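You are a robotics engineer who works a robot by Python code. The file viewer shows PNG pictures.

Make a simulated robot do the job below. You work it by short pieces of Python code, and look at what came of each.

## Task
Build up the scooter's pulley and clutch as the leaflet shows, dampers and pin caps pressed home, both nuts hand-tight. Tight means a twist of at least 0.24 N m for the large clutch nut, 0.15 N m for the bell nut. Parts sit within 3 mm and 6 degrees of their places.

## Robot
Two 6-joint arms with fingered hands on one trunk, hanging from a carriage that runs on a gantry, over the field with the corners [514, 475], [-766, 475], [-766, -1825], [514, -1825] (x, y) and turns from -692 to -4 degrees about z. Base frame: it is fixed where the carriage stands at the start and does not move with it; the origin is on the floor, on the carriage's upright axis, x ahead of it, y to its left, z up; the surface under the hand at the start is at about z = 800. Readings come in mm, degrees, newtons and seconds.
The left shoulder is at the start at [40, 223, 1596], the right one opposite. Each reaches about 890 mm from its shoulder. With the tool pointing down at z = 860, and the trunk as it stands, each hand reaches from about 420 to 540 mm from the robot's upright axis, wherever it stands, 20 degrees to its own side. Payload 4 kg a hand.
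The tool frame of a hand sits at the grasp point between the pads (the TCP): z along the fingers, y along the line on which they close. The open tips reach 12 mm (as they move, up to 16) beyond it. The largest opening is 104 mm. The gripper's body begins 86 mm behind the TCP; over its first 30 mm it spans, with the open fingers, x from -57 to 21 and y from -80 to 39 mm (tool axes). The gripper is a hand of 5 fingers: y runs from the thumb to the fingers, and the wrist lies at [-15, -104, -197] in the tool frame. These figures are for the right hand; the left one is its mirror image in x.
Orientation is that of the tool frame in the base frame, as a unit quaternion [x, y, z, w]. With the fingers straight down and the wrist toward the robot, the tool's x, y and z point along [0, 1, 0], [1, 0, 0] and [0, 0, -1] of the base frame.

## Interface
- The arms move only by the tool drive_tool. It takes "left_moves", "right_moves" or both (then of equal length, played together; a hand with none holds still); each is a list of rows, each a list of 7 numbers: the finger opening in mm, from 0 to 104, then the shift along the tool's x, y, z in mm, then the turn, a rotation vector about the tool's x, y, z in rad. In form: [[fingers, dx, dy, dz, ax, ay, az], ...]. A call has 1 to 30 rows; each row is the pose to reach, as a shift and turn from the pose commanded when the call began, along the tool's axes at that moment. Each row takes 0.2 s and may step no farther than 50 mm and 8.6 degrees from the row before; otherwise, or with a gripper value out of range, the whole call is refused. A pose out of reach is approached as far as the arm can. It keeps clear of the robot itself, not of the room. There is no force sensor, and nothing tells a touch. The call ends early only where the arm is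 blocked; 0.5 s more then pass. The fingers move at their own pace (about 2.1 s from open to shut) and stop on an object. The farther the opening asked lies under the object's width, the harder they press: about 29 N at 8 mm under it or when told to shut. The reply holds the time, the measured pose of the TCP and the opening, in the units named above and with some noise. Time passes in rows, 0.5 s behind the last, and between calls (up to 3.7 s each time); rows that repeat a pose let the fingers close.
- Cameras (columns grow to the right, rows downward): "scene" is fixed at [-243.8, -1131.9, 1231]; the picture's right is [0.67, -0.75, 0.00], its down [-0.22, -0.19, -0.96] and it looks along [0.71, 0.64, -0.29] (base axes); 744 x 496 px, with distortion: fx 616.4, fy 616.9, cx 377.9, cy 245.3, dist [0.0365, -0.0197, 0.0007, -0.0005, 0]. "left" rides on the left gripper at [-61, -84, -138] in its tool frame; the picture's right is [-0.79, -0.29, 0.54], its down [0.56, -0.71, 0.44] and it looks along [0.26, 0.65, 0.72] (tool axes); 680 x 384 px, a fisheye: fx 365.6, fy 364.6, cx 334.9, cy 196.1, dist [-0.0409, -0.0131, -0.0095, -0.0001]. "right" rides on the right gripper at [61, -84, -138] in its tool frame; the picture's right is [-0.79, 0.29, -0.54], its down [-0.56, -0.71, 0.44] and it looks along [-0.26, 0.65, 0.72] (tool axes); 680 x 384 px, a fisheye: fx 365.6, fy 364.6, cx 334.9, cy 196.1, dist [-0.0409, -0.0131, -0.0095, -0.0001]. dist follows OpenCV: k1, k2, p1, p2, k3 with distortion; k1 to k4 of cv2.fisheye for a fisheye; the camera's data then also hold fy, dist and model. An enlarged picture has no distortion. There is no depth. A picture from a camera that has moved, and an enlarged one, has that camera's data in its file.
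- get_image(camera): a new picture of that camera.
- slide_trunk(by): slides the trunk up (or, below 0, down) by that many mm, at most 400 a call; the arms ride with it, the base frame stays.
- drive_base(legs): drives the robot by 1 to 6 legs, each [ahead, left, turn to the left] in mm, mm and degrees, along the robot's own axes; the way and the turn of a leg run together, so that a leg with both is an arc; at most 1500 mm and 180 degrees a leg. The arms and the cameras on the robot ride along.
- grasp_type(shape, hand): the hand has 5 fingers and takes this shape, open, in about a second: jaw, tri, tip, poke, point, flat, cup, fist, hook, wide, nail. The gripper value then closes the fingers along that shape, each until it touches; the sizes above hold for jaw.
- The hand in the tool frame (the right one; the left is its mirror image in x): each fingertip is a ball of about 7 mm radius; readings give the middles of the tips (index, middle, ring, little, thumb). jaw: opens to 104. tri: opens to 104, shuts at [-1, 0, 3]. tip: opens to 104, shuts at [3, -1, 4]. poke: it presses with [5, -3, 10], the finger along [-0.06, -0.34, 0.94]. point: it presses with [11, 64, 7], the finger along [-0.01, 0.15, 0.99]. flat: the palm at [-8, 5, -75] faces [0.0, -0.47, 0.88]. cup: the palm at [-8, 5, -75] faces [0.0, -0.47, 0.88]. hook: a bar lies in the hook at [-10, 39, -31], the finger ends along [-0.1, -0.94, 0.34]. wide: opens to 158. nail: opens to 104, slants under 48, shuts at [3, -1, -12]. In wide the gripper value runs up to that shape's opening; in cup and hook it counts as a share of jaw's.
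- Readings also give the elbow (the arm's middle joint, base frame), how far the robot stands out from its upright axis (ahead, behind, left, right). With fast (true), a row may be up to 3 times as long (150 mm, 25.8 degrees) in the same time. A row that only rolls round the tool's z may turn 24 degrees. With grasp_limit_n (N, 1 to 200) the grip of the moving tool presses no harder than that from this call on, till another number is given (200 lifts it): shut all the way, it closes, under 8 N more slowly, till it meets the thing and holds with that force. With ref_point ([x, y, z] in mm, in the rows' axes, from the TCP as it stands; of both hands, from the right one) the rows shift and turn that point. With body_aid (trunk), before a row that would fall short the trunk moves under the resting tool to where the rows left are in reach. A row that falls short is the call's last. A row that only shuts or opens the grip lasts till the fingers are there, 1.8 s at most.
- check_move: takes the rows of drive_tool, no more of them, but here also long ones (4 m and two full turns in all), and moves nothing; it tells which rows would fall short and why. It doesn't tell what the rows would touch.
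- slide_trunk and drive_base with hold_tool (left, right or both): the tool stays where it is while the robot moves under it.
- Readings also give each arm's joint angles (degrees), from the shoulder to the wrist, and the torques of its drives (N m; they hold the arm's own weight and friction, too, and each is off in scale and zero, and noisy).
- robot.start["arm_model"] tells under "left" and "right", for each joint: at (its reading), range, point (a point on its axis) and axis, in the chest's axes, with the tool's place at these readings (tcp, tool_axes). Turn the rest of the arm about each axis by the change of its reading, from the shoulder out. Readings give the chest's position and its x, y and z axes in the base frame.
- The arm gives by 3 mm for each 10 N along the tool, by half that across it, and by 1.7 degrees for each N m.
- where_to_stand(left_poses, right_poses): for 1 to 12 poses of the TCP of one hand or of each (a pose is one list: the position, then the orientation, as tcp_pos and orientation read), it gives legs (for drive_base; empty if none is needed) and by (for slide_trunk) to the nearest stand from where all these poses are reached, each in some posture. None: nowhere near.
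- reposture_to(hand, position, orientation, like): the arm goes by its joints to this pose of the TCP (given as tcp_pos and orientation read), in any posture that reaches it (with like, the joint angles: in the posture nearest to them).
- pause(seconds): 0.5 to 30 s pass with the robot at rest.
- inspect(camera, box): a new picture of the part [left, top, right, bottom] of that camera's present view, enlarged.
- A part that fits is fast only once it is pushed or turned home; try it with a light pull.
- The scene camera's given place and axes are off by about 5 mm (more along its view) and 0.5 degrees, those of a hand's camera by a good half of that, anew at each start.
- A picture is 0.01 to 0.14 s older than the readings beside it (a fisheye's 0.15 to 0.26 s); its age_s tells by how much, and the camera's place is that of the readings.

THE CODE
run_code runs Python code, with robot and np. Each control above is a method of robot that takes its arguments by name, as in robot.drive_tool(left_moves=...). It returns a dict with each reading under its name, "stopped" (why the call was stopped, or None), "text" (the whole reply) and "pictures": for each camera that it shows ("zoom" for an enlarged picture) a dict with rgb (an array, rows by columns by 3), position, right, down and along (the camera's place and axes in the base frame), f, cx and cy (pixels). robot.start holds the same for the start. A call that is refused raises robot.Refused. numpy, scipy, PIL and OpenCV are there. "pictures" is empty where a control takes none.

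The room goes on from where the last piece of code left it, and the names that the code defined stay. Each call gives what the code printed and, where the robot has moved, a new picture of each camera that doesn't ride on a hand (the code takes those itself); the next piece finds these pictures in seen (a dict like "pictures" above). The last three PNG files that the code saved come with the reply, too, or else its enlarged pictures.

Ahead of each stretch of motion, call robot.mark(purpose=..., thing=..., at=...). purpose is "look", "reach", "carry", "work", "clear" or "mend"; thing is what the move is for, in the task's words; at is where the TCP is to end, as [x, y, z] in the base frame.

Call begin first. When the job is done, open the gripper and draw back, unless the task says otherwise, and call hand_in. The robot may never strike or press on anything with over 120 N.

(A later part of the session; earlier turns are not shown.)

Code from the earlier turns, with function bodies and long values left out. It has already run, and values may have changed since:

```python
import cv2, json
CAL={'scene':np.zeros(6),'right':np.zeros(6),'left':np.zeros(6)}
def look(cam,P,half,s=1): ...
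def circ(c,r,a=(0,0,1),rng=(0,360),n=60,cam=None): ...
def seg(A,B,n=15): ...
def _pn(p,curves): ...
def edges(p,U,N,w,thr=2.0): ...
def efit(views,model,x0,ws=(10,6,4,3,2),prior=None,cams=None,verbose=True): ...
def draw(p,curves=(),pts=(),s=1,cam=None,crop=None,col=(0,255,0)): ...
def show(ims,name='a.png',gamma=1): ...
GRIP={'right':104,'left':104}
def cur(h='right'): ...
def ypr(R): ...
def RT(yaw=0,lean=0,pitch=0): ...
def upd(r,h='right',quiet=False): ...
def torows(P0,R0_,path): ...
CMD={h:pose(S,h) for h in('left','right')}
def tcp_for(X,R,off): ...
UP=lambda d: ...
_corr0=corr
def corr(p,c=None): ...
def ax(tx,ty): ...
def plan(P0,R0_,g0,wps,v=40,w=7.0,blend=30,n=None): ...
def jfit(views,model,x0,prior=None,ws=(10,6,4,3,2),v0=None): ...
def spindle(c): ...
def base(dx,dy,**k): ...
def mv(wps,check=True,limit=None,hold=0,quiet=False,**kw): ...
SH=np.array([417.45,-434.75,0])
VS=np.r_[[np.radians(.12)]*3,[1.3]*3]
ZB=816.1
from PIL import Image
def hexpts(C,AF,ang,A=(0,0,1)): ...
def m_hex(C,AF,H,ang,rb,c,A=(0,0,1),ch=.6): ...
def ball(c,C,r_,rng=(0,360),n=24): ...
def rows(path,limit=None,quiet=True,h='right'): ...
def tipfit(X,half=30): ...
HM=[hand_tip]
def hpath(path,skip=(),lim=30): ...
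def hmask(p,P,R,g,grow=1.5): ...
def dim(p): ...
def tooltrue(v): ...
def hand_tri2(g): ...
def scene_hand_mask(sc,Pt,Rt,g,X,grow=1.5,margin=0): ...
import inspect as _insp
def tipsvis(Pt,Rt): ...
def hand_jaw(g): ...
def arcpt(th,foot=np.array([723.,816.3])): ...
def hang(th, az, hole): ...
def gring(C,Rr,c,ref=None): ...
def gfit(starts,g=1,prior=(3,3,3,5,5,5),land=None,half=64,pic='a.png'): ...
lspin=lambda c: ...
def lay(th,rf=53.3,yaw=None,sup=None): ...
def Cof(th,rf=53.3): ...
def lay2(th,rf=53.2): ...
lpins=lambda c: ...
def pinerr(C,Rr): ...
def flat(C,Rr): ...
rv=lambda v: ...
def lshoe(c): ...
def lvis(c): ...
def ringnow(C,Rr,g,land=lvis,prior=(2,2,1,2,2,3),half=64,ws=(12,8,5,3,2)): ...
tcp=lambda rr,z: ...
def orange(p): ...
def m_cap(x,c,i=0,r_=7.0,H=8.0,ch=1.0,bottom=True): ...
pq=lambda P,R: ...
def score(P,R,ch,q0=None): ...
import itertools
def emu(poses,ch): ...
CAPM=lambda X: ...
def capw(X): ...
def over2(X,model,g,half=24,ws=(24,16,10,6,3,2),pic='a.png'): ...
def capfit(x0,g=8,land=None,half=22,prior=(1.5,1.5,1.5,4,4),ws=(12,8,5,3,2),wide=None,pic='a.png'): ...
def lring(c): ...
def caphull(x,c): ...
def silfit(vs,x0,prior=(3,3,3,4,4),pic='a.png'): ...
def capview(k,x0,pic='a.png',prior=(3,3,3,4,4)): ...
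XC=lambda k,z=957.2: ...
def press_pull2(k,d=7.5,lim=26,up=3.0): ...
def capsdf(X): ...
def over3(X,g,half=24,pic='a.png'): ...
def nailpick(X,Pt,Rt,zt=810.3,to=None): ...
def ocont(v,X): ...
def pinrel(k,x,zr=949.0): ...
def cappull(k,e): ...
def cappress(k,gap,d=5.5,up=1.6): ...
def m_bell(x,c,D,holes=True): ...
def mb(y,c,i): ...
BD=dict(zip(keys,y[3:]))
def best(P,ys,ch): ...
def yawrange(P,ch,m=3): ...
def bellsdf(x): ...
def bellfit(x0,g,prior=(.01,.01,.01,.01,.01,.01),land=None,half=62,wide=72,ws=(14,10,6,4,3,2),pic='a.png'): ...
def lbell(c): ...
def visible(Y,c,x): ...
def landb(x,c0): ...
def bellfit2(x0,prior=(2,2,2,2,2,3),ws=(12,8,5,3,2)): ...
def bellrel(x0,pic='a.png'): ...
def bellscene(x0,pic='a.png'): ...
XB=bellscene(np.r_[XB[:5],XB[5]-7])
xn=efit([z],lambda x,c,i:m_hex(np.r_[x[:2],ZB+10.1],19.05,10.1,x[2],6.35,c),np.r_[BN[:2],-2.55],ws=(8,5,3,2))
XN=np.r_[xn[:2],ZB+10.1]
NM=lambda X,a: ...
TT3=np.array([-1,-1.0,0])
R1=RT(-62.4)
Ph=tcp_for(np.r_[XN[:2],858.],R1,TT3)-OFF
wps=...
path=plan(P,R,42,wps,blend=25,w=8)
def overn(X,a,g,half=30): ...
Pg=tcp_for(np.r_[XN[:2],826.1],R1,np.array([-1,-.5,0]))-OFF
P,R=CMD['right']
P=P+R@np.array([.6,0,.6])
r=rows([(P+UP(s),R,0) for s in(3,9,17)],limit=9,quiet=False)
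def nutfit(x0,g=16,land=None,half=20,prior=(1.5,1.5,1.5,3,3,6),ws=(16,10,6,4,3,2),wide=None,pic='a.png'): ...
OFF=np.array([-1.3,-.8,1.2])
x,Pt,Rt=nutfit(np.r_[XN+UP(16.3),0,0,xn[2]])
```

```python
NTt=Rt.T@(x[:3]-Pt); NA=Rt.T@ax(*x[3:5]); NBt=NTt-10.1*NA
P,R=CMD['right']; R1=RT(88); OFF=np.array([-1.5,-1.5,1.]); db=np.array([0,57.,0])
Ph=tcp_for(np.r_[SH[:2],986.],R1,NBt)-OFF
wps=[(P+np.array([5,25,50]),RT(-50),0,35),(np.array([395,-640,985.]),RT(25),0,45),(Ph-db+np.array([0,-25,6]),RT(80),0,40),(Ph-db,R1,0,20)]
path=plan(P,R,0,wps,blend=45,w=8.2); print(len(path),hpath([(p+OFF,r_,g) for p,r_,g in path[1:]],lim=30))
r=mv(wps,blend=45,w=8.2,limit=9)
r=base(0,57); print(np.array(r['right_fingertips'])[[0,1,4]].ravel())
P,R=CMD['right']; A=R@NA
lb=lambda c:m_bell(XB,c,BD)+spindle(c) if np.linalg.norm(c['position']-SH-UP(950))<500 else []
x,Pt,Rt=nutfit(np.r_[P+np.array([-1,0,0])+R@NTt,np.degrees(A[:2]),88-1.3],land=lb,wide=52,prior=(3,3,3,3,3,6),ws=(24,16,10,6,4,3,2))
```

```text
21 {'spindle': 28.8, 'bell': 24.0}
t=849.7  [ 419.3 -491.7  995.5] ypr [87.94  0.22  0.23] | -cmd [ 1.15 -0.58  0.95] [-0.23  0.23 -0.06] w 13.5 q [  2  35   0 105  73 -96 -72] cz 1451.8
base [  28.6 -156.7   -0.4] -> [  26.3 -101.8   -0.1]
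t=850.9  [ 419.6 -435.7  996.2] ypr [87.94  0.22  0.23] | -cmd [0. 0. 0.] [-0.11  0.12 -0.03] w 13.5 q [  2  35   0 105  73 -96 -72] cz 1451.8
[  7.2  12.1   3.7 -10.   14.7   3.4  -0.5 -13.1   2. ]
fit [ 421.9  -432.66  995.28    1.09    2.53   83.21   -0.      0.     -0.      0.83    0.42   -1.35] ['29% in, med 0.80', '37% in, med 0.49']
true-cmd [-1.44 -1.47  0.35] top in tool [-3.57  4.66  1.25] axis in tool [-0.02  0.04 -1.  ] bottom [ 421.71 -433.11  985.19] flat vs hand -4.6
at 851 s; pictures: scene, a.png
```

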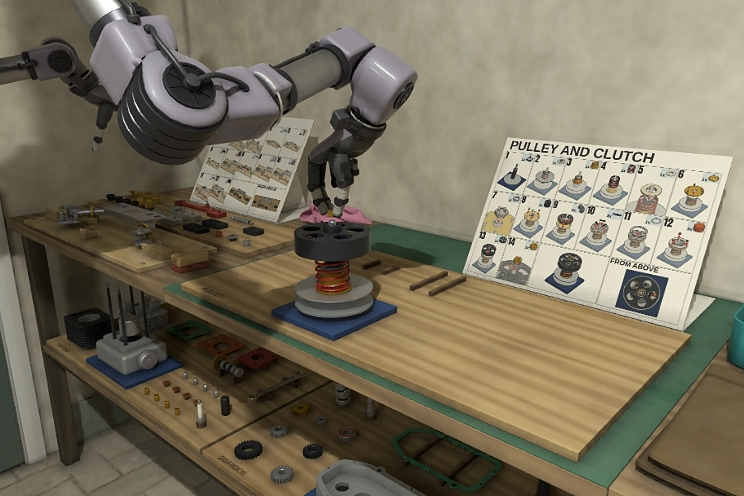

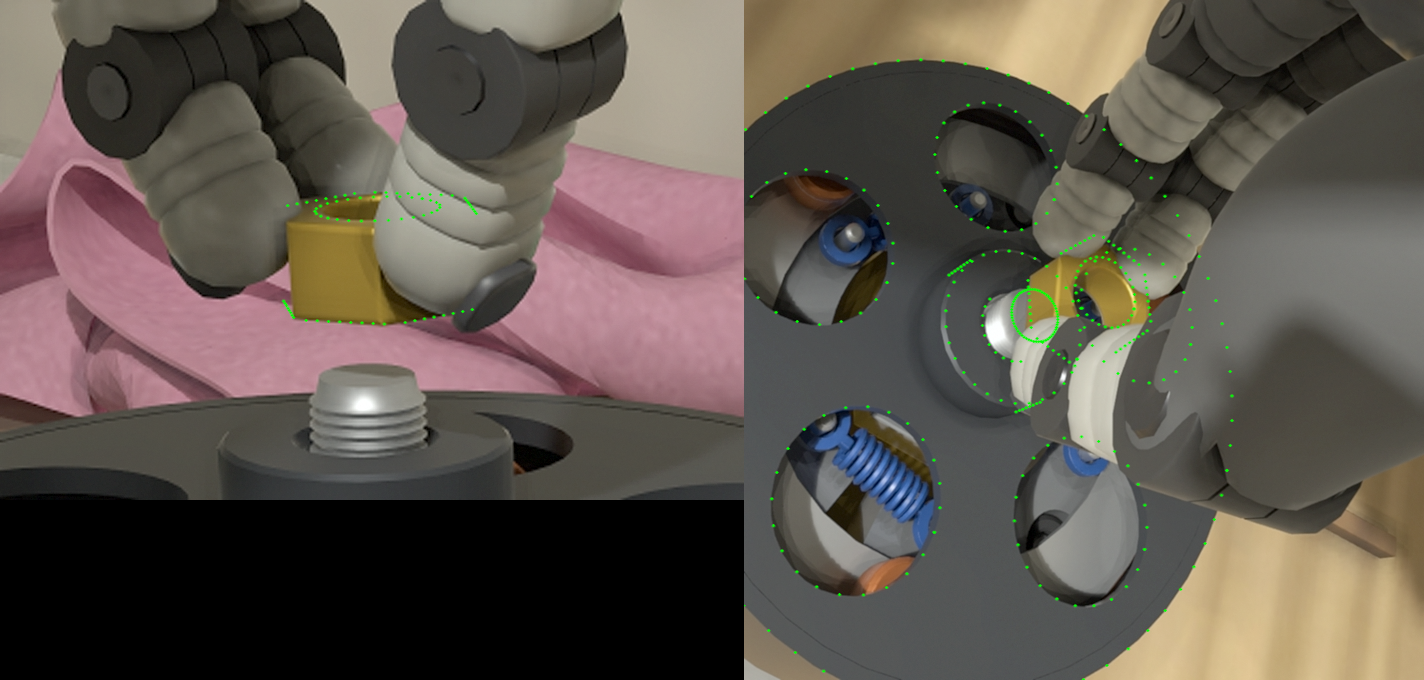

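```python
def nutview(x0,g=14,pic='a.png',prior=(2,2,2,2.5,2.5,5),starts=None):
    x0=np.array(x0,float); P,R=cur(); w=look('right',XB[:3]+UP(-6),62); w['vp']=np.zeros(6); w['mask']=hmask(w,P,R,g,1); base_={k:w[k] for k in w if k not in('rgb','sm','mask','vp')}; best_=None
    for v in itertools.product((-2,2),(-2,2),(0,)):
        y=efit([w],lambda y,c,i:m_bell(XB,c,BD),np.r_[0,0,0,v],(12,8,5,3,2),np.array(VS),lambda y,i:_corr0(base_,CAL['right']+y),verbose=False); c=_corr0(base_,CAL['right']+y)
        U,N=_pn(c,m_bell(XB,c,BD)); E,ok=edges(w,U,N,2); q=np.mean(ok&(abs(((U-E)*N).sum(1))<1))
        if best_ is None or q>best_[0]: best_=(q,y)
    w['vp']=best_[1]; Pt,Rt=tooltrue(w); sc=look('scene',x0[:3]+UP(-8),14); b=look('right',x0[:3]+UP(-5),20)
    for kk in('position','right','down','along','vp'): b[kk]=w[kk]
    def brass(v):
        I=cv2.GaussianBlur(v['rgb'].astype(np.float32),(0,0),1); m=((I[...,2]<.5*I[...,1])&(I[...,1]>.62*I[...,0])&(I[...,0]>50)).astype(np.uint8); m=cv2.morphologyEx(m,cv2.MORPH_OPEN,np.ones((5,5),np.uint8)); return cv2.dilate(m,np.ones((9,9),np.uint8))>0
    b['mask']=hmask(b,P,R,g,0)|~brass(b); sc['mask']=scene_hand_mask(sc,Pt,Rt,g,x0[:3],0,-3)|~brass(sc)
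    mdl=lambda x,c,i:m_hex(x[:3],19.05,10.1,x[5],6.35,c,ax(*x[3:5])); res=[]
    for dv in starts or itertools.product((-1.5,0,1.5),(-1.5,0,1.5),(0,)):
        x=efit([sc,b],mdl,x0+np.r_[dv,0,0,0],(14,9,5,3,2),prior,verbose=False); q=[]
        for i,v in enumerate((sc,b)):
            U,N=_pn(corr(v),mdl(x,corr(v),i)); E,ok=edges(v,U,N,2); q.append(np.mean(ok&(abs(((U-E)*N).sum(1))<1.2)))
        res.append((sum(q),q,x))
    _,q,x=max(res,key=lambda t:t[0]); A=ax(*x[3:5]); B=x[:3]-10.1*A
    print('q',round(best_[0],2),np.round(q,2),'nut',x,'\n true-cmd',Pt-CMD['right'][0],'top in tool',Rt.T@(x[:3]-Pt),'bottom off',B-SH,'flat vs hand %.1f'%((x[5]-ypr(Rt)[0]+30)%60-30))
    show([draw(v,mdl(x,corr(v),i)) for i,v in enumerate((sc,b))],pic,.75); return x,Pt,Rt
x,Pt,Rt=nutview(np.r_[419.3,-435.5,995.5,0,0,86.5])
```

```text
q 0.54 [0.28 0.21] nut [ 422.09 -434.21  995.06    4.3    -0.61   87.23] 
 true-cmd [-1.46 -1.42  0.56] top in tool [-3.84  3.08  1.66] bottom off [  3.88   0.65 984.99] flat vs hand -0.6
at 851 s; pictures: a.png
```

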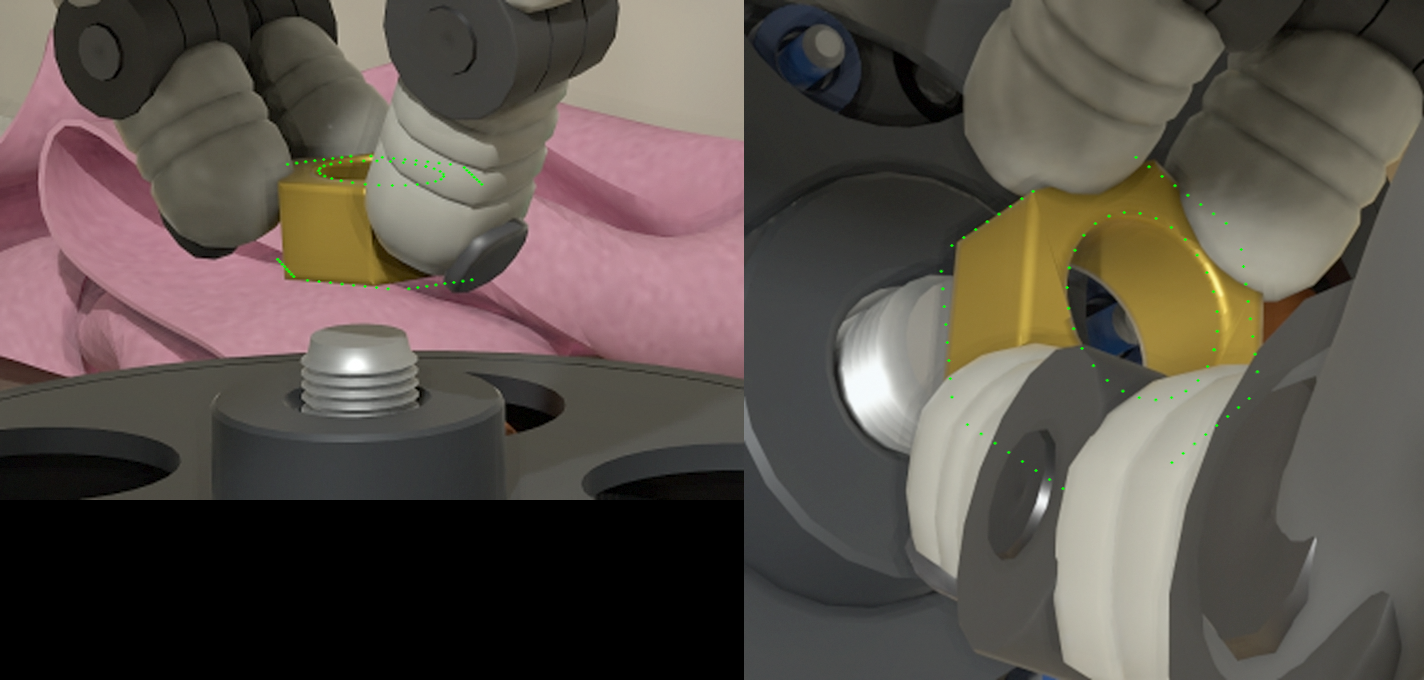

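```python
out=[]
for a in(72,79):
    x,Pt,Rt=nutview(np.r_[420.5,-435,995.3,0,0,a],prior=(2,2,2,2,2,6),pic='a.png' if a==72 else 'b.png')
```

```text
q 0.53 [0.24 0.37] nut [ 422.16 -434.45  995.43    0.75    1.71   73.19] 
 true-cmd [-1.38 -1.48  0.46] top in tool [-3.84  2.88  1.2 ] bottom off [  4.58  -0.   985.34] flat vs hand -14.7
q 0.53 [0.27 0.35] nut [ 422.11 -434.34  995.43    0.83    1.66   73.6 ] 
 true-cmd [-1.47 -1.41  0.55] top in tool [-3.87  2.94  1.29] bottom off [  4.51   0.12 985.34] flat vs hand -14.2
at 851 s; pictures: a.png, b.png
```

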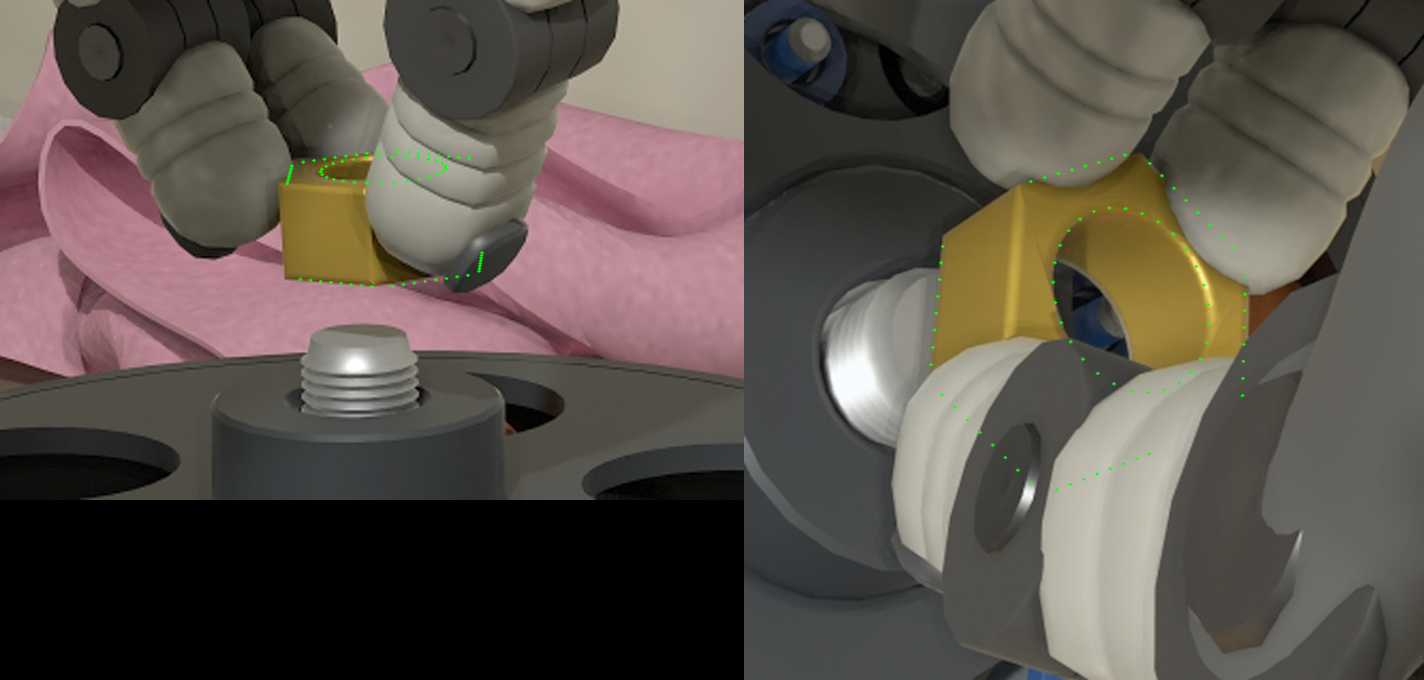

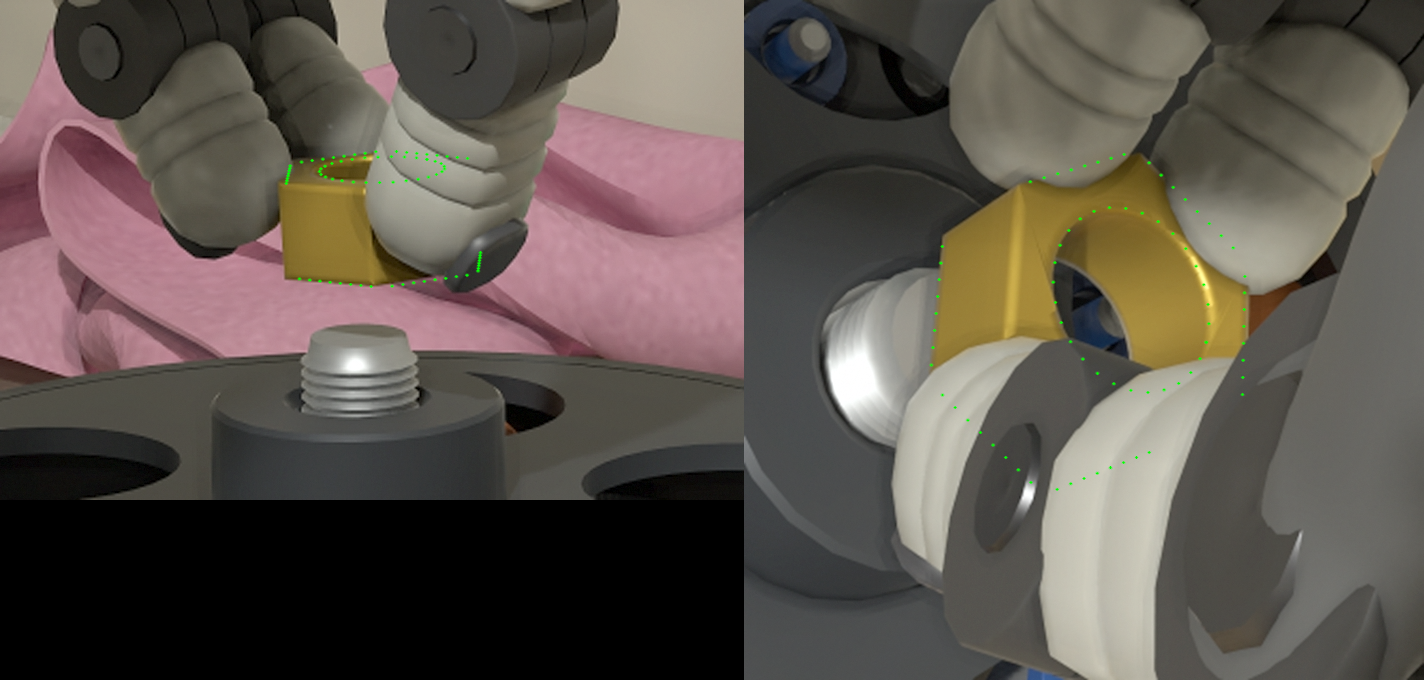

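```python
P,R=CMD['right']; dxy=np.array([-4.4,-.6,0]); path=[(P+dxy*s+UP(-e),R,0) for s,e in((.7,1.5),(1,3.6),(1,5.4),(1,7),(1,8.4))]
robot.mark(purpose='carry',thing='bell nut',at=[float(v) for v in path[-1][0]])
r=rows(path,limit=9,quiet=False); print(r['right_joint torques'],np.array(r['right_fingertips'])[[0,1,4]].ravel())
x,Pt,Rt=nutview(np.r_[417.6,-434.8,987.3,0,0,72],prior=(2,2,2,2,2,6))
```

```text
t=852.2  [ 414.3 -435.6  988.1] ypr [87.94  0.22  0.35] | -cmd [-0.9  0.7  0.3] [-0.23  0.12 -0.03] w 13.7 q [  2  35   0 105  72 -95 -73] cz 1451.8
[10.97, 8.29, 0.01, 6.69, 0.13, 0.5, -0.16] [  7.2  12.1   3.7 -10.   13.8   2.4   0.3 -13.7   3.8]
Traceback (most recent call last):
  File "code497", line 5, in <module>
    x,Pt,Rt=nutview(np.r_[417.6,-434.8,987.3,0,0,72],prior=(2,2,2,2,2,6))
            ~~~~~~~^^^^^^^^^^^^^^^^^^^^^^^^^^^^^^^^^^^^^^^^^^^^^^^^^^^^^^
  File "code495", line 5, in nutview
    y=efit([w],lambda y,c,i:m_bell(XB,c,BD),np.r_[0,0,0,v],(12,8,5,3,2),np.array(VS),lambda y,i:_corr0(base_,CAL['right']+y),verbose=False); c=_corr0(base_,CAL['right']+y)
  File "code8", line 77, in efit
    s=least_squares(f,x,x_scale='jac',max_nfev=15); x=s.x
  File "code8", line 74, in f
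    c=gc(y,i); U=proj(c,np.vstack(model(y,c,i))); r=((U-E)*N).sum(1)[ok]; k=max(w/4,.7)
                                                      ~^~
ValueError: operands could not be broadcast together with shapes (250,2) (300,2)
at 852 s; pictures: scene, 2409_zoom.png
```

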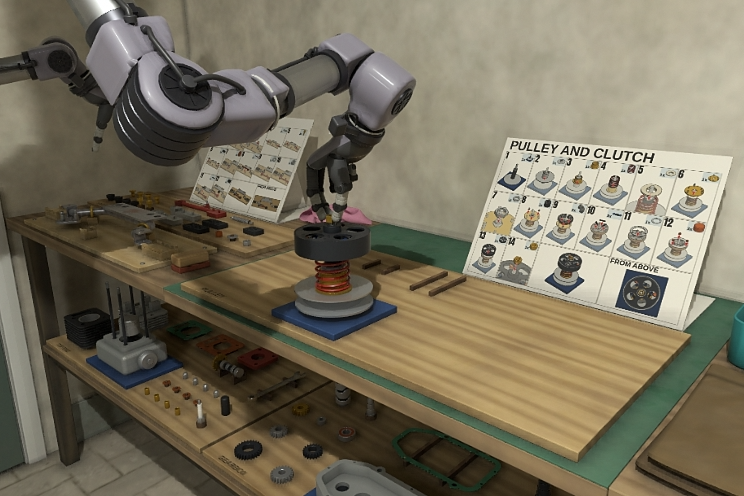

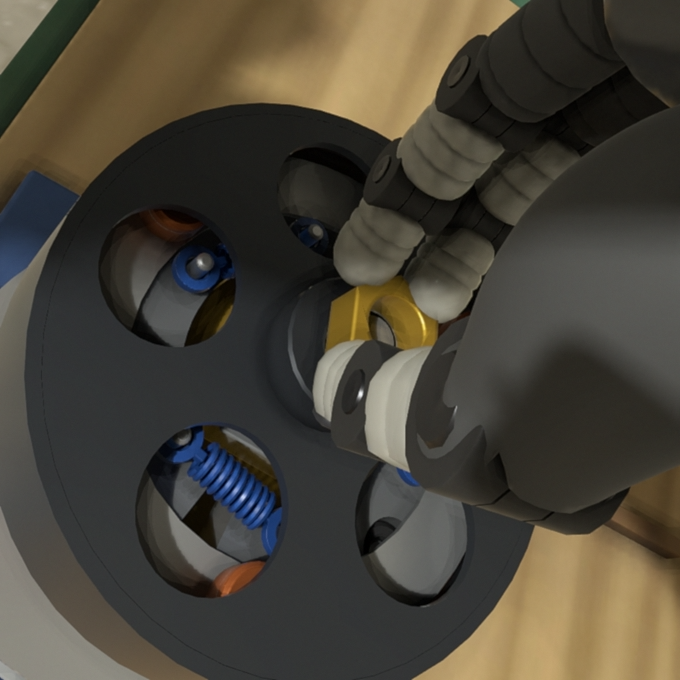

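```python
_src=_insp.getsource(m_bell).replace("if el<55 else","if np.linalg.norm(e)>500 else"); exec(_src)
x,Pt,Rt=nutview(np.r_[417.6,-434.8,987.3,0,0,72],prior=(2,2,2,2,2,6))
```

```text
q 0.49 [0.32 0.35] nut [ 417.5  -434.94  987.39    0.6    -0.84   72.36] 
 true-cmd [-1.63 -0.73  0.97] top in tool [-3.86  2.24  1.35] bottom off [ -0.05  -0.05 977.29] flat vs hand -15.4
at 852 s; pictures: a.png
```

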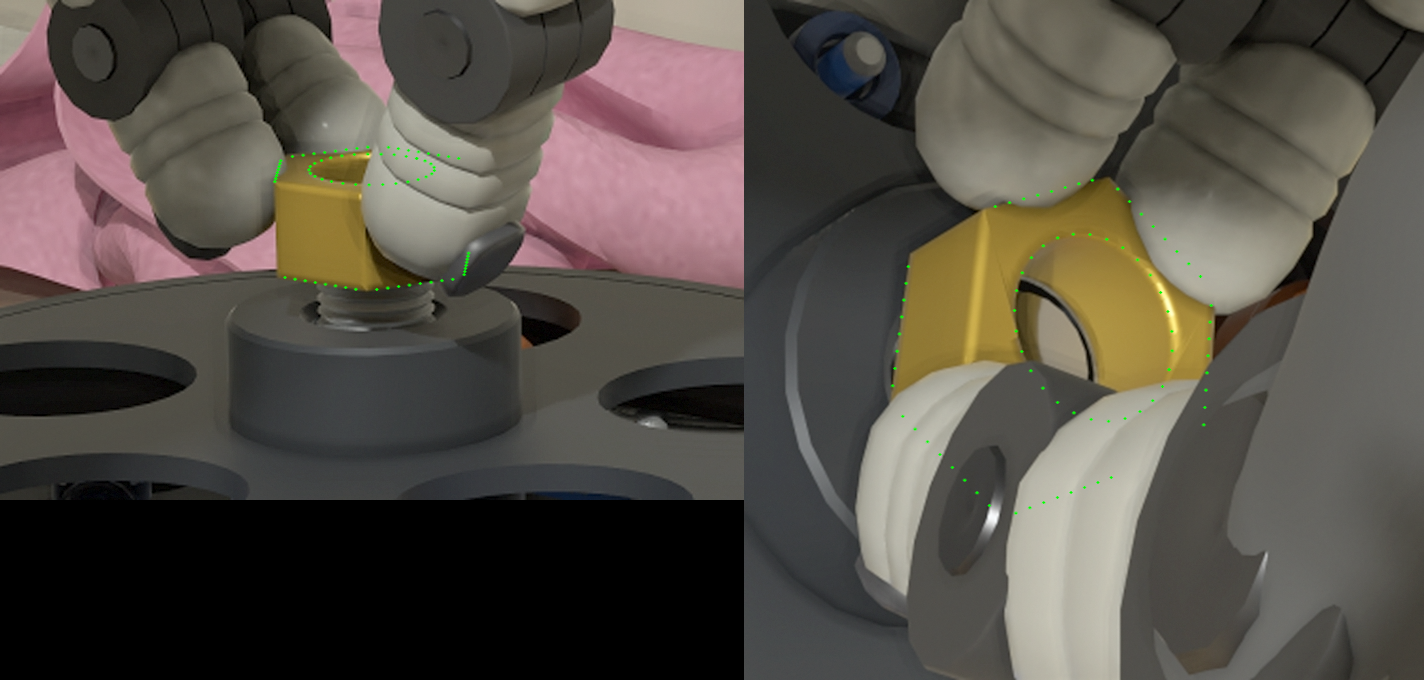

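```python
OFF=np.array([-1.5,-.7,.9]); off1=np.array([-3.86,2.24,0])
def np2(yaw,z,off): R=RT(yaw); return np.r_[(SH-OFF-R@off)[:2],z],R
def stroke(y0,y1,z0,z1,off,g=0):
    n=int(np.ceil(abs(y1-y0)/8.4))+1; wt=np.ones(n); wt[0]=wt[-1]=.5; s=np.cumsum(wt)/wt.sum()
    return [(*np2(y0+(y1-y0)*k,z0+(z1-z0)*k,off),g) for k in s]
P,R=CMD['right']; print(np2(88,P[2],off1)[0]-P)
path=[(*np2(88,P[2]-1.0,off1),0)]+stroke(88,-92,P[2]-1.6,P[2]-2.6,off1)
print(len(path),robot.check_move(right_moves=torows(P,R,path))['text'][:200])
```

```text
[-0.19  0.15  0.  ]
24 every row is in reach
right fingertips at the last pose, as now bent (base frame): [[428.0, -444.0, 981.0], [411.0, -445.0, 981.0], [395.0, -426.0, 1050.0], [379.0, -423.0, 1055.0], [422.0, -418.0, 98
at 852 s; pictures: scene
```

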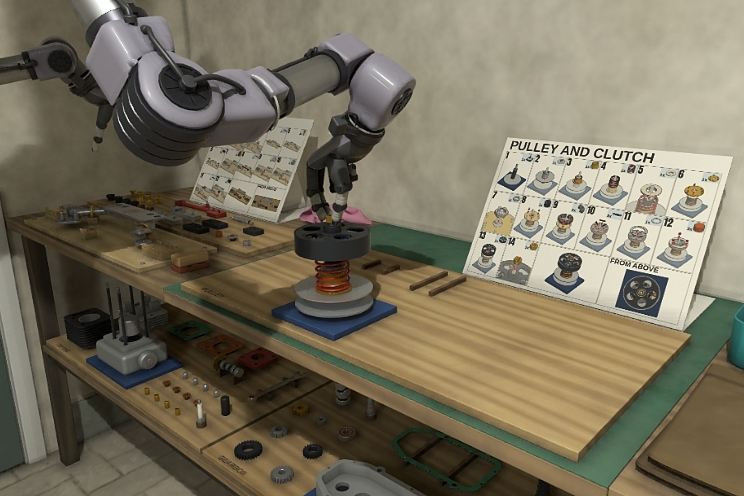

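```python
robot.mark(purpose='work',thing='bell nut',at=[float(v) for v in path[-1][0]])
r=rows(path,limit=9,quiet=False); print(r['right_joint torques'],np.array(r['right_fingertips'])[[0,1,4]].ravel())
x,Pt,Rt=nutview(np.r_[417.5,-434.8,986.4,0,0,72-180],prior=(1,1,2,2,2,8),starts=[(0,0,0),(0,0,-1),(0,0,1)])
```

```text
t=857.2  [ 423.2 -432.8  987. ] ypr [-92.18   0.24  -0.45] | -cmd [ 0.31 -0.85  1.8 ] [-0.46 -0.22 -0.18] w 16.3 q [  2  -8   0  99 -46 -99  84] cz 1451.8
[9.68, -2.53, 0.0, 7.14, -0.94, -0.2, -0.11] [  6.7  12.7   2.7  -9.4  14.9   2.6   0.9 -11.8   1. ]
q 0.25 [0.24 0.14] nut [ 417.53 -434.98  986.91   -1.07   -0.56 -108.97] 
 true-cmd [-1.62  0.06  1.38] top in tool [-3.64  3.21 -0.31] bottom off [  0.27  -0.14 976.81] flat vs hand -17.2
at 857 s; pictures: scene, a.png
```

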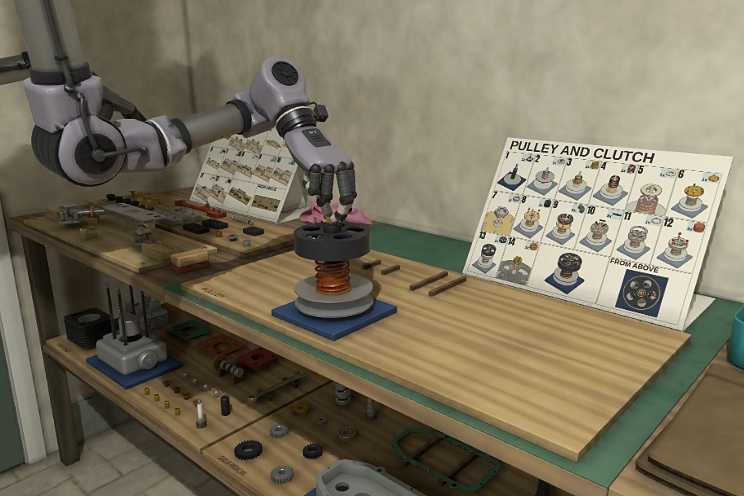

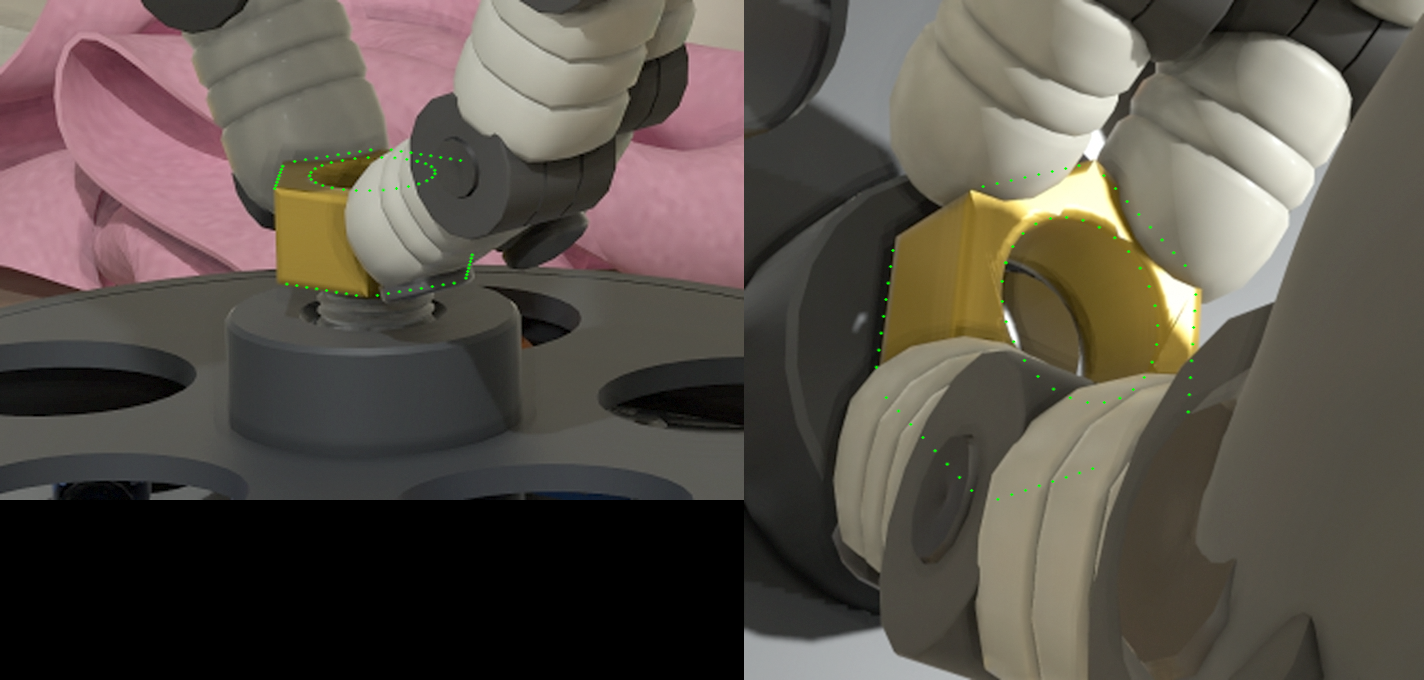

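```python
def nutz(z0,a0,pic=None,span=(-8,0,8)):
    sc=look('scene',np.r_[SH[:2],z0-6],14); I=cv2.GaussianBlur(sc['rgb'].astype(np.float32),(0,0),1); m=((I[...,2]<.5*I[...,1])&(I[...,1]>.62*I[...,0])&(I[...,0]>50)).astype(np.uint8)
    sc['mask']=~(cv2.dilate(cv2.morphologyEx(m,cv2.MORPH_OPEN,np.ones((5,5),np.uint8)),np.ones((11,11),np.uint8))>0); c=corr(sc); res=[]
    def mdl(y,c_,i,a_=None):
        C=np.r_[SH[:2]+y[2]*np.array([.727,-.687]),y[0]]; K=hexpts(C,19.05,y[1]); o=[]
        for k in range(6):
            if FC[k]: o+=[seg(K[k],K[k+1],12)[1:-1]-UP(9.9),seg(K[k],K[k+1],12)[1:-1]-UP(.3)]
            else: o.append(seg(K[k],K[k+1],8)[1:-1]-UP(.2))
            if FC[k] or FC[k-1]: o.append(seg(K[k]-UP(1),K[k]-UP(9.3),12))
        return o+[circ(C,6.35,n=24)]
    for da in span:
        K=hexpts(np.r_[SH[:2],z0],19.05,a0+da); FC=[(c['position']-K[k])@((K[k]+K[k+1])/2-np.r_[SH[:2],z0])>0 for k in range(6)]
        y=efit([sc],mdl,[z0,a0+da,0],(9,6,4,2),(1.5,8,.3),verbose=False); U,N=_pn(c,mdl(y,c,0)); E,ok=edges(sc,U,N,2); res.append((np.mean(ok&(abs(((U-E)*N).sum(1))<1.2)),y,mdl(y,c,0)))
    q,y,cv=max(res,key=lambda t:t[0]); print('  nut top %.2f bottom %.2f angle %.1f side %.2f q %.2f'%(y[0],y[0]-10.1,y[1]%60,y[2],q)); I=draw(sc,cv); PICS.append((I['rgb'] if isinstance(I,dict) else I)[60:460,170:600]); return y
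PICS=[]; off2=np.array([-3.3,2.4,0])
def regrip(y1,z,off,g=32):
    P,R=CMD['right']; y0=ypr(R)[0]; Pa=np.r_[(SH-OFF)[:2],z+.3]; ys=np.linspace(y0+7,y1-7,int(np.ceil((y1-y0-14)/23.5))+1)
    return [(P,R,g)]+[(Pa,RT(y),g) for y in ys]+[(*np2(y1,z,off),26)]
yN=nutz(986.9,-109)
z=yN[0]-2.6; path=regrip(88,z,off2); P,R=CMD['right']; print(robot.check_move(right_moves=torows(P,R,path))['text'][:60])
robot.mark(purpose='work',thing='bell nut',at=[float(v) for v in path[-1][0]])
r=rows(path,limit=9,quiet=False); yN=nutz(yN[0],yN[1]); show(PICS,'a.png',.75)
```

```text
nut top 986.94 bottom 976.84 angle 16.8 side -0.23 q 0.33
every row is in reach
right fingertips at the last pose, as 
t=861.5  [ 414.1 -435.1  982.7] ypr [87.94  0.   -0.11] | -cmd [-1.47  1.23 -1.64] [ 0.11 -0.   -0.06] w 27.5 q [  2  35   0 104  72 -94 -74] cz 1451.8
  nut top 986.84 bottom 976.74 angle 16.8 side -0.28 q 0.51
at 862 s; pictures: scene, a.png
```

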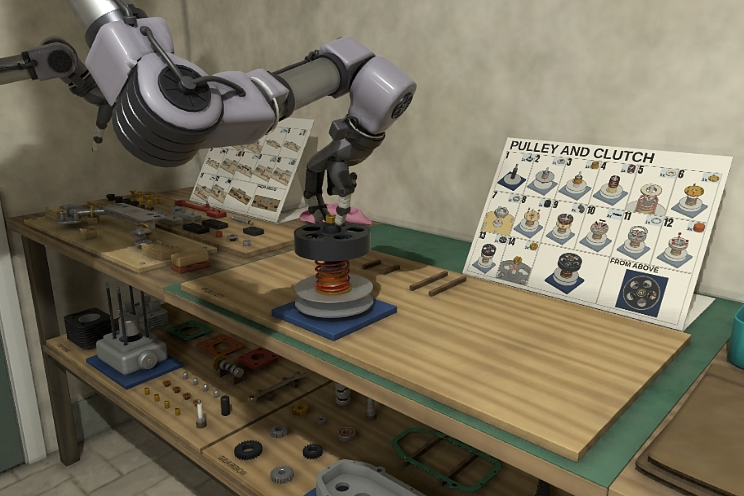

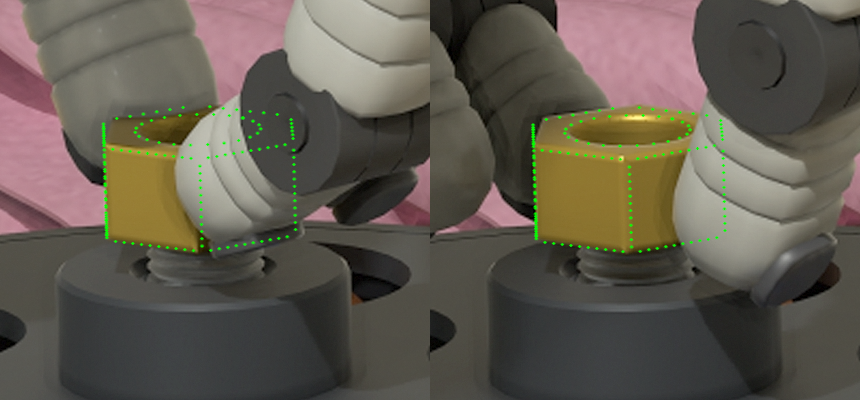

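```python
def drive(y0,y1,z,dz,off,limit=9):
    r=rows([(*np2(y0,z,off),0)]+stroke(y0,y1,z,z+dz,off),limit=limit,quiet=False); print('  ',r['right_joint torques'],np.array(r['right_fingertips'])[[0,1,4]].ravel()); return r
PICS=[]; r=drive(88,-92,z+.4,-.6,off2); yN=nutz(yN[0]-.6,13)
z=max(yN[0]-2.2,981.3); r=rows(regrip(88,z,off2),limit=9); yN=nutz(yN[0],13)
r=drive(88,-92,z,-.6,off2); yN=nutz(yN[0]-.6,13); show(PICS,'a.png',.75)
```

```text
t=867.3  [ 423.2 -433.1  983.6] ypr [-92.29   0.58  -0.33] | -cmd [ 0.87 -1.33 -0.54] [-0.35 -0.57 -0.29] w 13.6 q [  2  -8   0  99 -46 -99  84] cz 1451.8
   [8.6, -2.6, 0.29, 6.68, -1.19, -0.99, -0.25] [  5.9  11.4   4.2 -10.2  15.5   3.8   0.8 -12.3   2.3]
  nut top 986.28 bottom 976.18 angle 16.8 side 0.08 q 0.39
  nut top 986.24 bottom 976.14 angle 18.0 side 0.04 q 0.47
t=876.6  [ 422.5 -432.9  983. ] ypr [-91.95   0.7   -0.45] | -cmd [ 0.17 -1.13 -0.48] [-0.47 -0.68  0.05] w 10.1 q [  2  -8   0  99 -46 -99  84] cz 1451.8
   [8.42, -1.89, -0.13, 6.97, -1.25, -1.29, -0.26] [  6.1  11.3   4.2  -9.9  15.7   4.   -0.1 -12.    2.7]
  nut top 985.59 bottom 975.49 angle 17.0 side 0.12 q 0.34
at 877 s; pictures: scene, a.png
```

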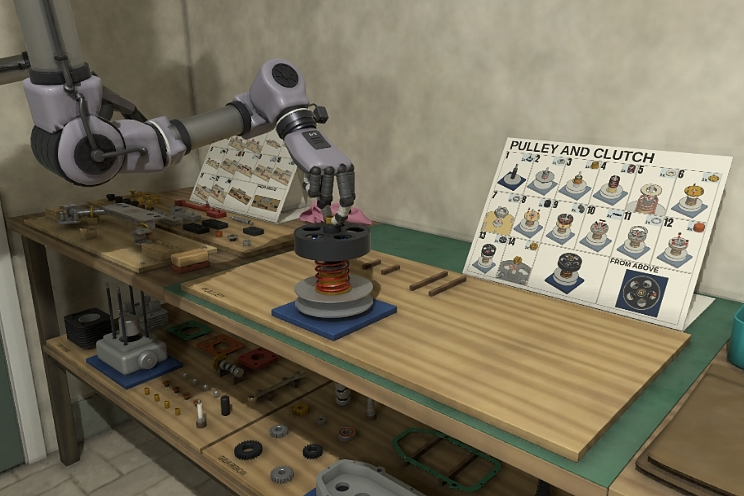

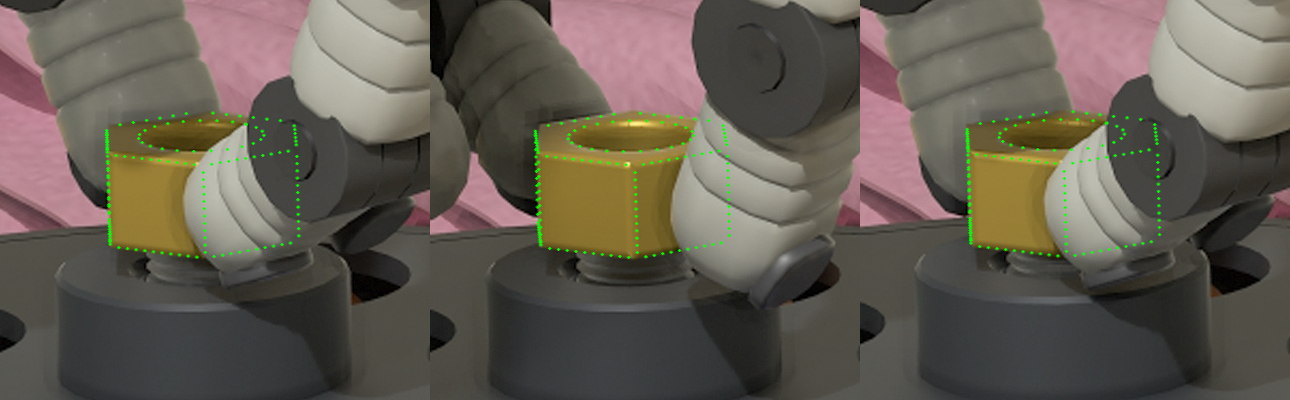

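```python
off2=np.array([-3.8,2.4,0]); PICS=[]
for i in range(3):
    z=max(yN[0]-2.0,983.0); r=rows(regrip(88,z,off2),limit=9)
    if r['stopped']: break
    r=drive(88,-92,z,max(-.6,982.9-z),off2); y_=nutz(yN[0]-.6,13); ok=.4<yN[0]-y_[0]<.85; yN=y_
    if r['stopped'] or not ok: break
show(PICS,'a.png',.75)
```

```text
t=886.1  [ 422.8 -433.6  982.1] ypr [-92.18   0.23  -0.22] | -cmd [-0.03 -1.82 -0.89] [-0.23 -0.23 -0.18] w 14.1 q [  2  -8   0  99 -46 -99  84] cz 1451.7
   [9.79, -1.47, 0.0, 7.05, -1.35, -0.69, -0.15] [  5.8  11.1   4.2 -10.5  16.    5.   -0.2 -12.    2.6]
  nut top 984.98 bottom 974.88 angle 16.9 side 0.09 q 0.37
t=895.4  [ 422.5 -432.2  983.2] ypr [-92.18   0.35  -0.22] | -cmd [-0.33 -0.42  0.3 ] [-0.24 -0.34 -0.18] w 10.4 q [  2  -8   0  99 -46 -99  84] cz 1451.8
   [10.11, -1.59, 0.01, 7.23, -1.34, -0.65, -0.14] [  6.2  10.9   3.6 -10.3  15.8   4.3   0.5 -12.2   3. ]
  nut top 984.32 bottom 974.22 angle 16.8 side -0.42 q 0.40
t=904.9  [ 422.6 -431.7  981.3] ypr [-92.41   0.23  -0.22] | -cmd [-0.23  0.08 -1.6 ] [-0.23 -0.23 -0.41] w 12.6 q [  2  -8   0  99 -46 -99  84] cz 1451.8
   [9.14, -0.98, -0.21, 6.97, -1.5, -0.95, -0.23] [  6.1  10.5   4.1 -10.3  15.4   2.6   0.5 -11.6   1.4]
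  nut top 983.73 bottom 973.63 angle 17.8 side -0.53 q 0.33
at 905 s; pictures: scene, a.png
```

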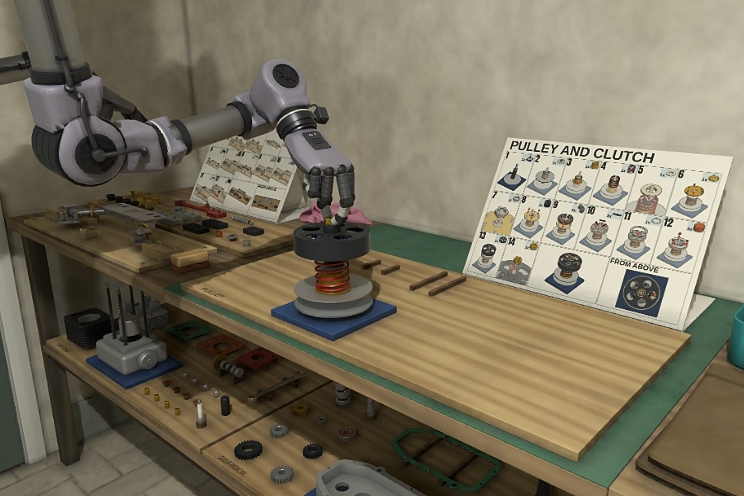

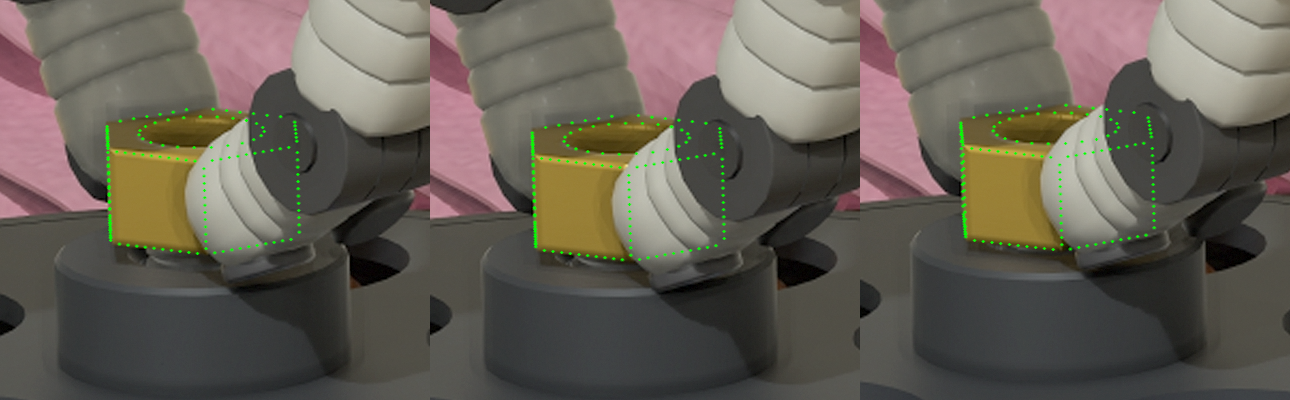

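```python
PICS=[]; z=982.9; r=rows(regrip(88,z,off2),limit=10); t_free=np.array(r['right_joint torques']); print(t_free); yN=nutz(yN[0],13)
r=drive(88,-92,z,0,off2,limit=10); yN=nutz(yN[0]-.6,13); show(PICS,'a.png',.75)
b=look('right',np.r_[SH[:2],980],22); show(b,'b.png',.8)
```

```text
[10.44  9.1  -0.38  6.18 -0.11  0.22 -0.16]
  nut top 983.69 bottom 973.59 angle 19.4 side -0.43 q 0.46
t=914.9  [ 422.3 -432.5  982. ] ypr [-92.18   0.23  -0.22] | -cmd [-0.53 -0.72 -0.9 ] [-0.23 -0.23 -0.18] w 14.9 q [  2  -8   0  99 -46 -99  84] cz 1451.8
   [10.62, -1.71, -0.38, 7.26, -1.35, -0.29, -0.15] [  5.7  10.5   2.3 -10.4  15.2   3.7   0.2 -13.5   2. ]
  nut top 983.39 bottom 973.29 angle 16.9 side -0.63 q 0.39
at 915 s; pictures: scene, a.png, b.png
```

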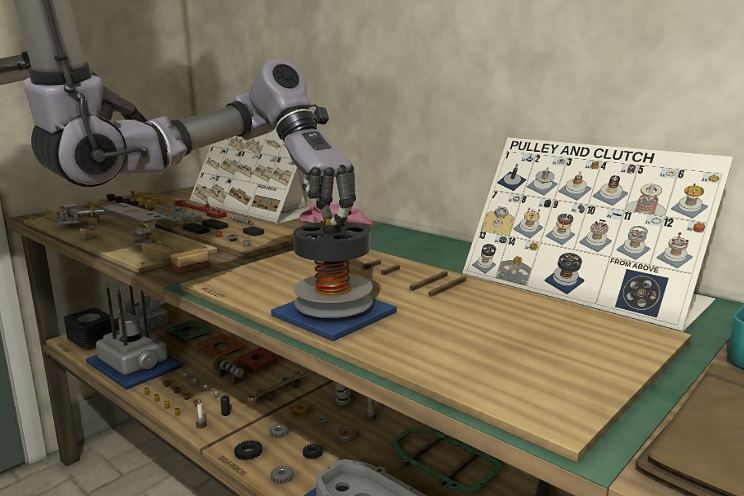

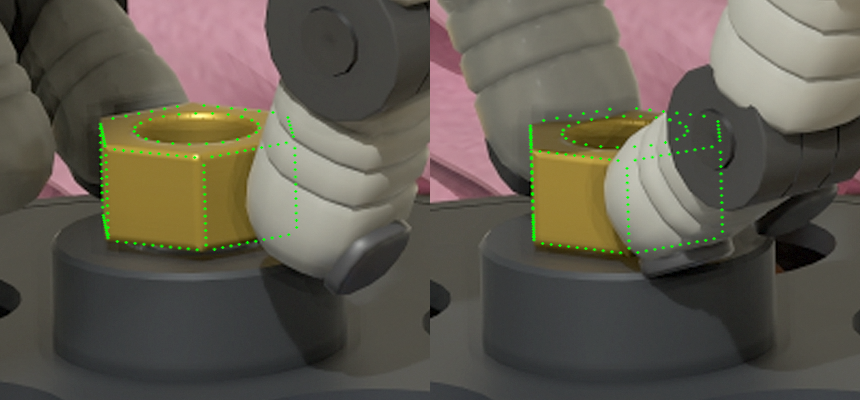

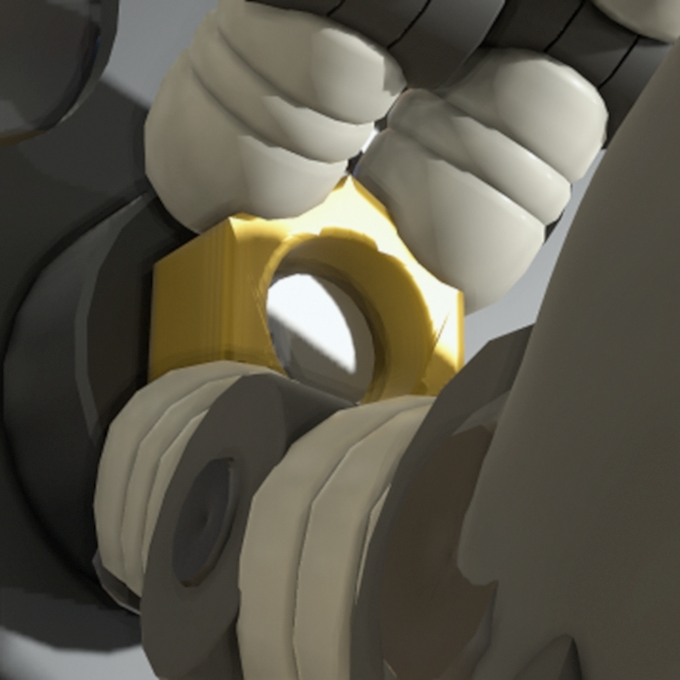

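```python
PICS=[]; z=982.5; OFF=OFF+np.array([.36,-.34,0]); off3=np.array([-3.0,2.2,0])
r=rows(regrip(88,z,off3),limit=200,quiet=False); print(r['right_joint torques']); 
x,Pt,Rt=nutview(np.r_[417.1,-434.4,983.2,0,0,73],g=26,prior=(1,1,1,.5,.5,8),starts=[(0,0,0),(1,0,0),(0,1,0),(-1,-1,0)],pic='b.png')
r=rows([(*np2(88,z,off3),0)]+stroke(88,50,z,z,off3),limit=200,quiet=False); print(r['right_joint torques'],np.array(r['right_fingertips'])[[0,1,4]].ravel())
def nutang(a0,g=12,pic='a.png'):
    best_=None
    for da in(0,15,30):
        import io,contextlib
        s=io.StringIO()
        with contextlib.redirect_stdout(s): x,Pt,Rt=nutview(np.r_[417.1,-434.4,983.1,0,0,a0+da],g=g,prior=(.7,.7,.7,.3,.3,10),starts=[(0,0,0)],pic='t%d.png'%da)
        t=s.getvalue(); q=sum(float(v) for v in t.split('[')[1].split(']')[0].split())
        if best_ is None or q>best_[0]: best_=(q,t,da,x)
    print(best_[1]); Image.open('t%d.png'%best_[2]).save(pic); return best_[3]
x=nutang(x[5]-38)
```

```text
t=918.7  [ 413.4 -435.7  980.7] ypr [87.94 -0.12  0.11] | -cmd [-2.12  0.1  -1.8 ] [-0.12 -0.11 -0.06] w 25.2 q [  1  34   0 104  72 -94 -74] cz 1451.8
[10.36, 9.35, 0.03, 6.29, -0.01, 0.15, -0.07]
q 0.44 [0.28 0.5 ] nut [ 417.32 -434.93  983.23    0.27   -0.05   76.32] 
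 true-cmd [-1.25 -0.92 -0.75] top in tool [-2.99  1.9  -1.48] bottom off [ -0.18  -0.17 973.13] flat vs hand -11.6
t=921.3  [ 413.3 -431.7  980.8] ypr [49.87 -0.22 -0.08] | -cmd [-1.58  1.77 -1.7 ] [-0.08 -0.22 -0.13] w 9.7 q [-13  38   0 116  59 -67 -37] cz 1451.7
[8.38, 8.85, -0.06, 7.77, -0.66, 1.12, -0.12] [  5.5   9.5   2.8  -9.9  14.5   4.   -0.3 -12.3   2.1]
q 0.43 [0.17 0.14] nut [ 417.29 -434.81  982.95    0.02   -0.01   37.88] 
 true-cmd [-2.46 -0.73 -0.69] top in tool [-4.19  2.56 -1.13] bottom off [ -0.17  -0.06 972.85] flat vs hand -13.4
at 921 s; pictures: scene, t15.png, t30.png, a.png
```

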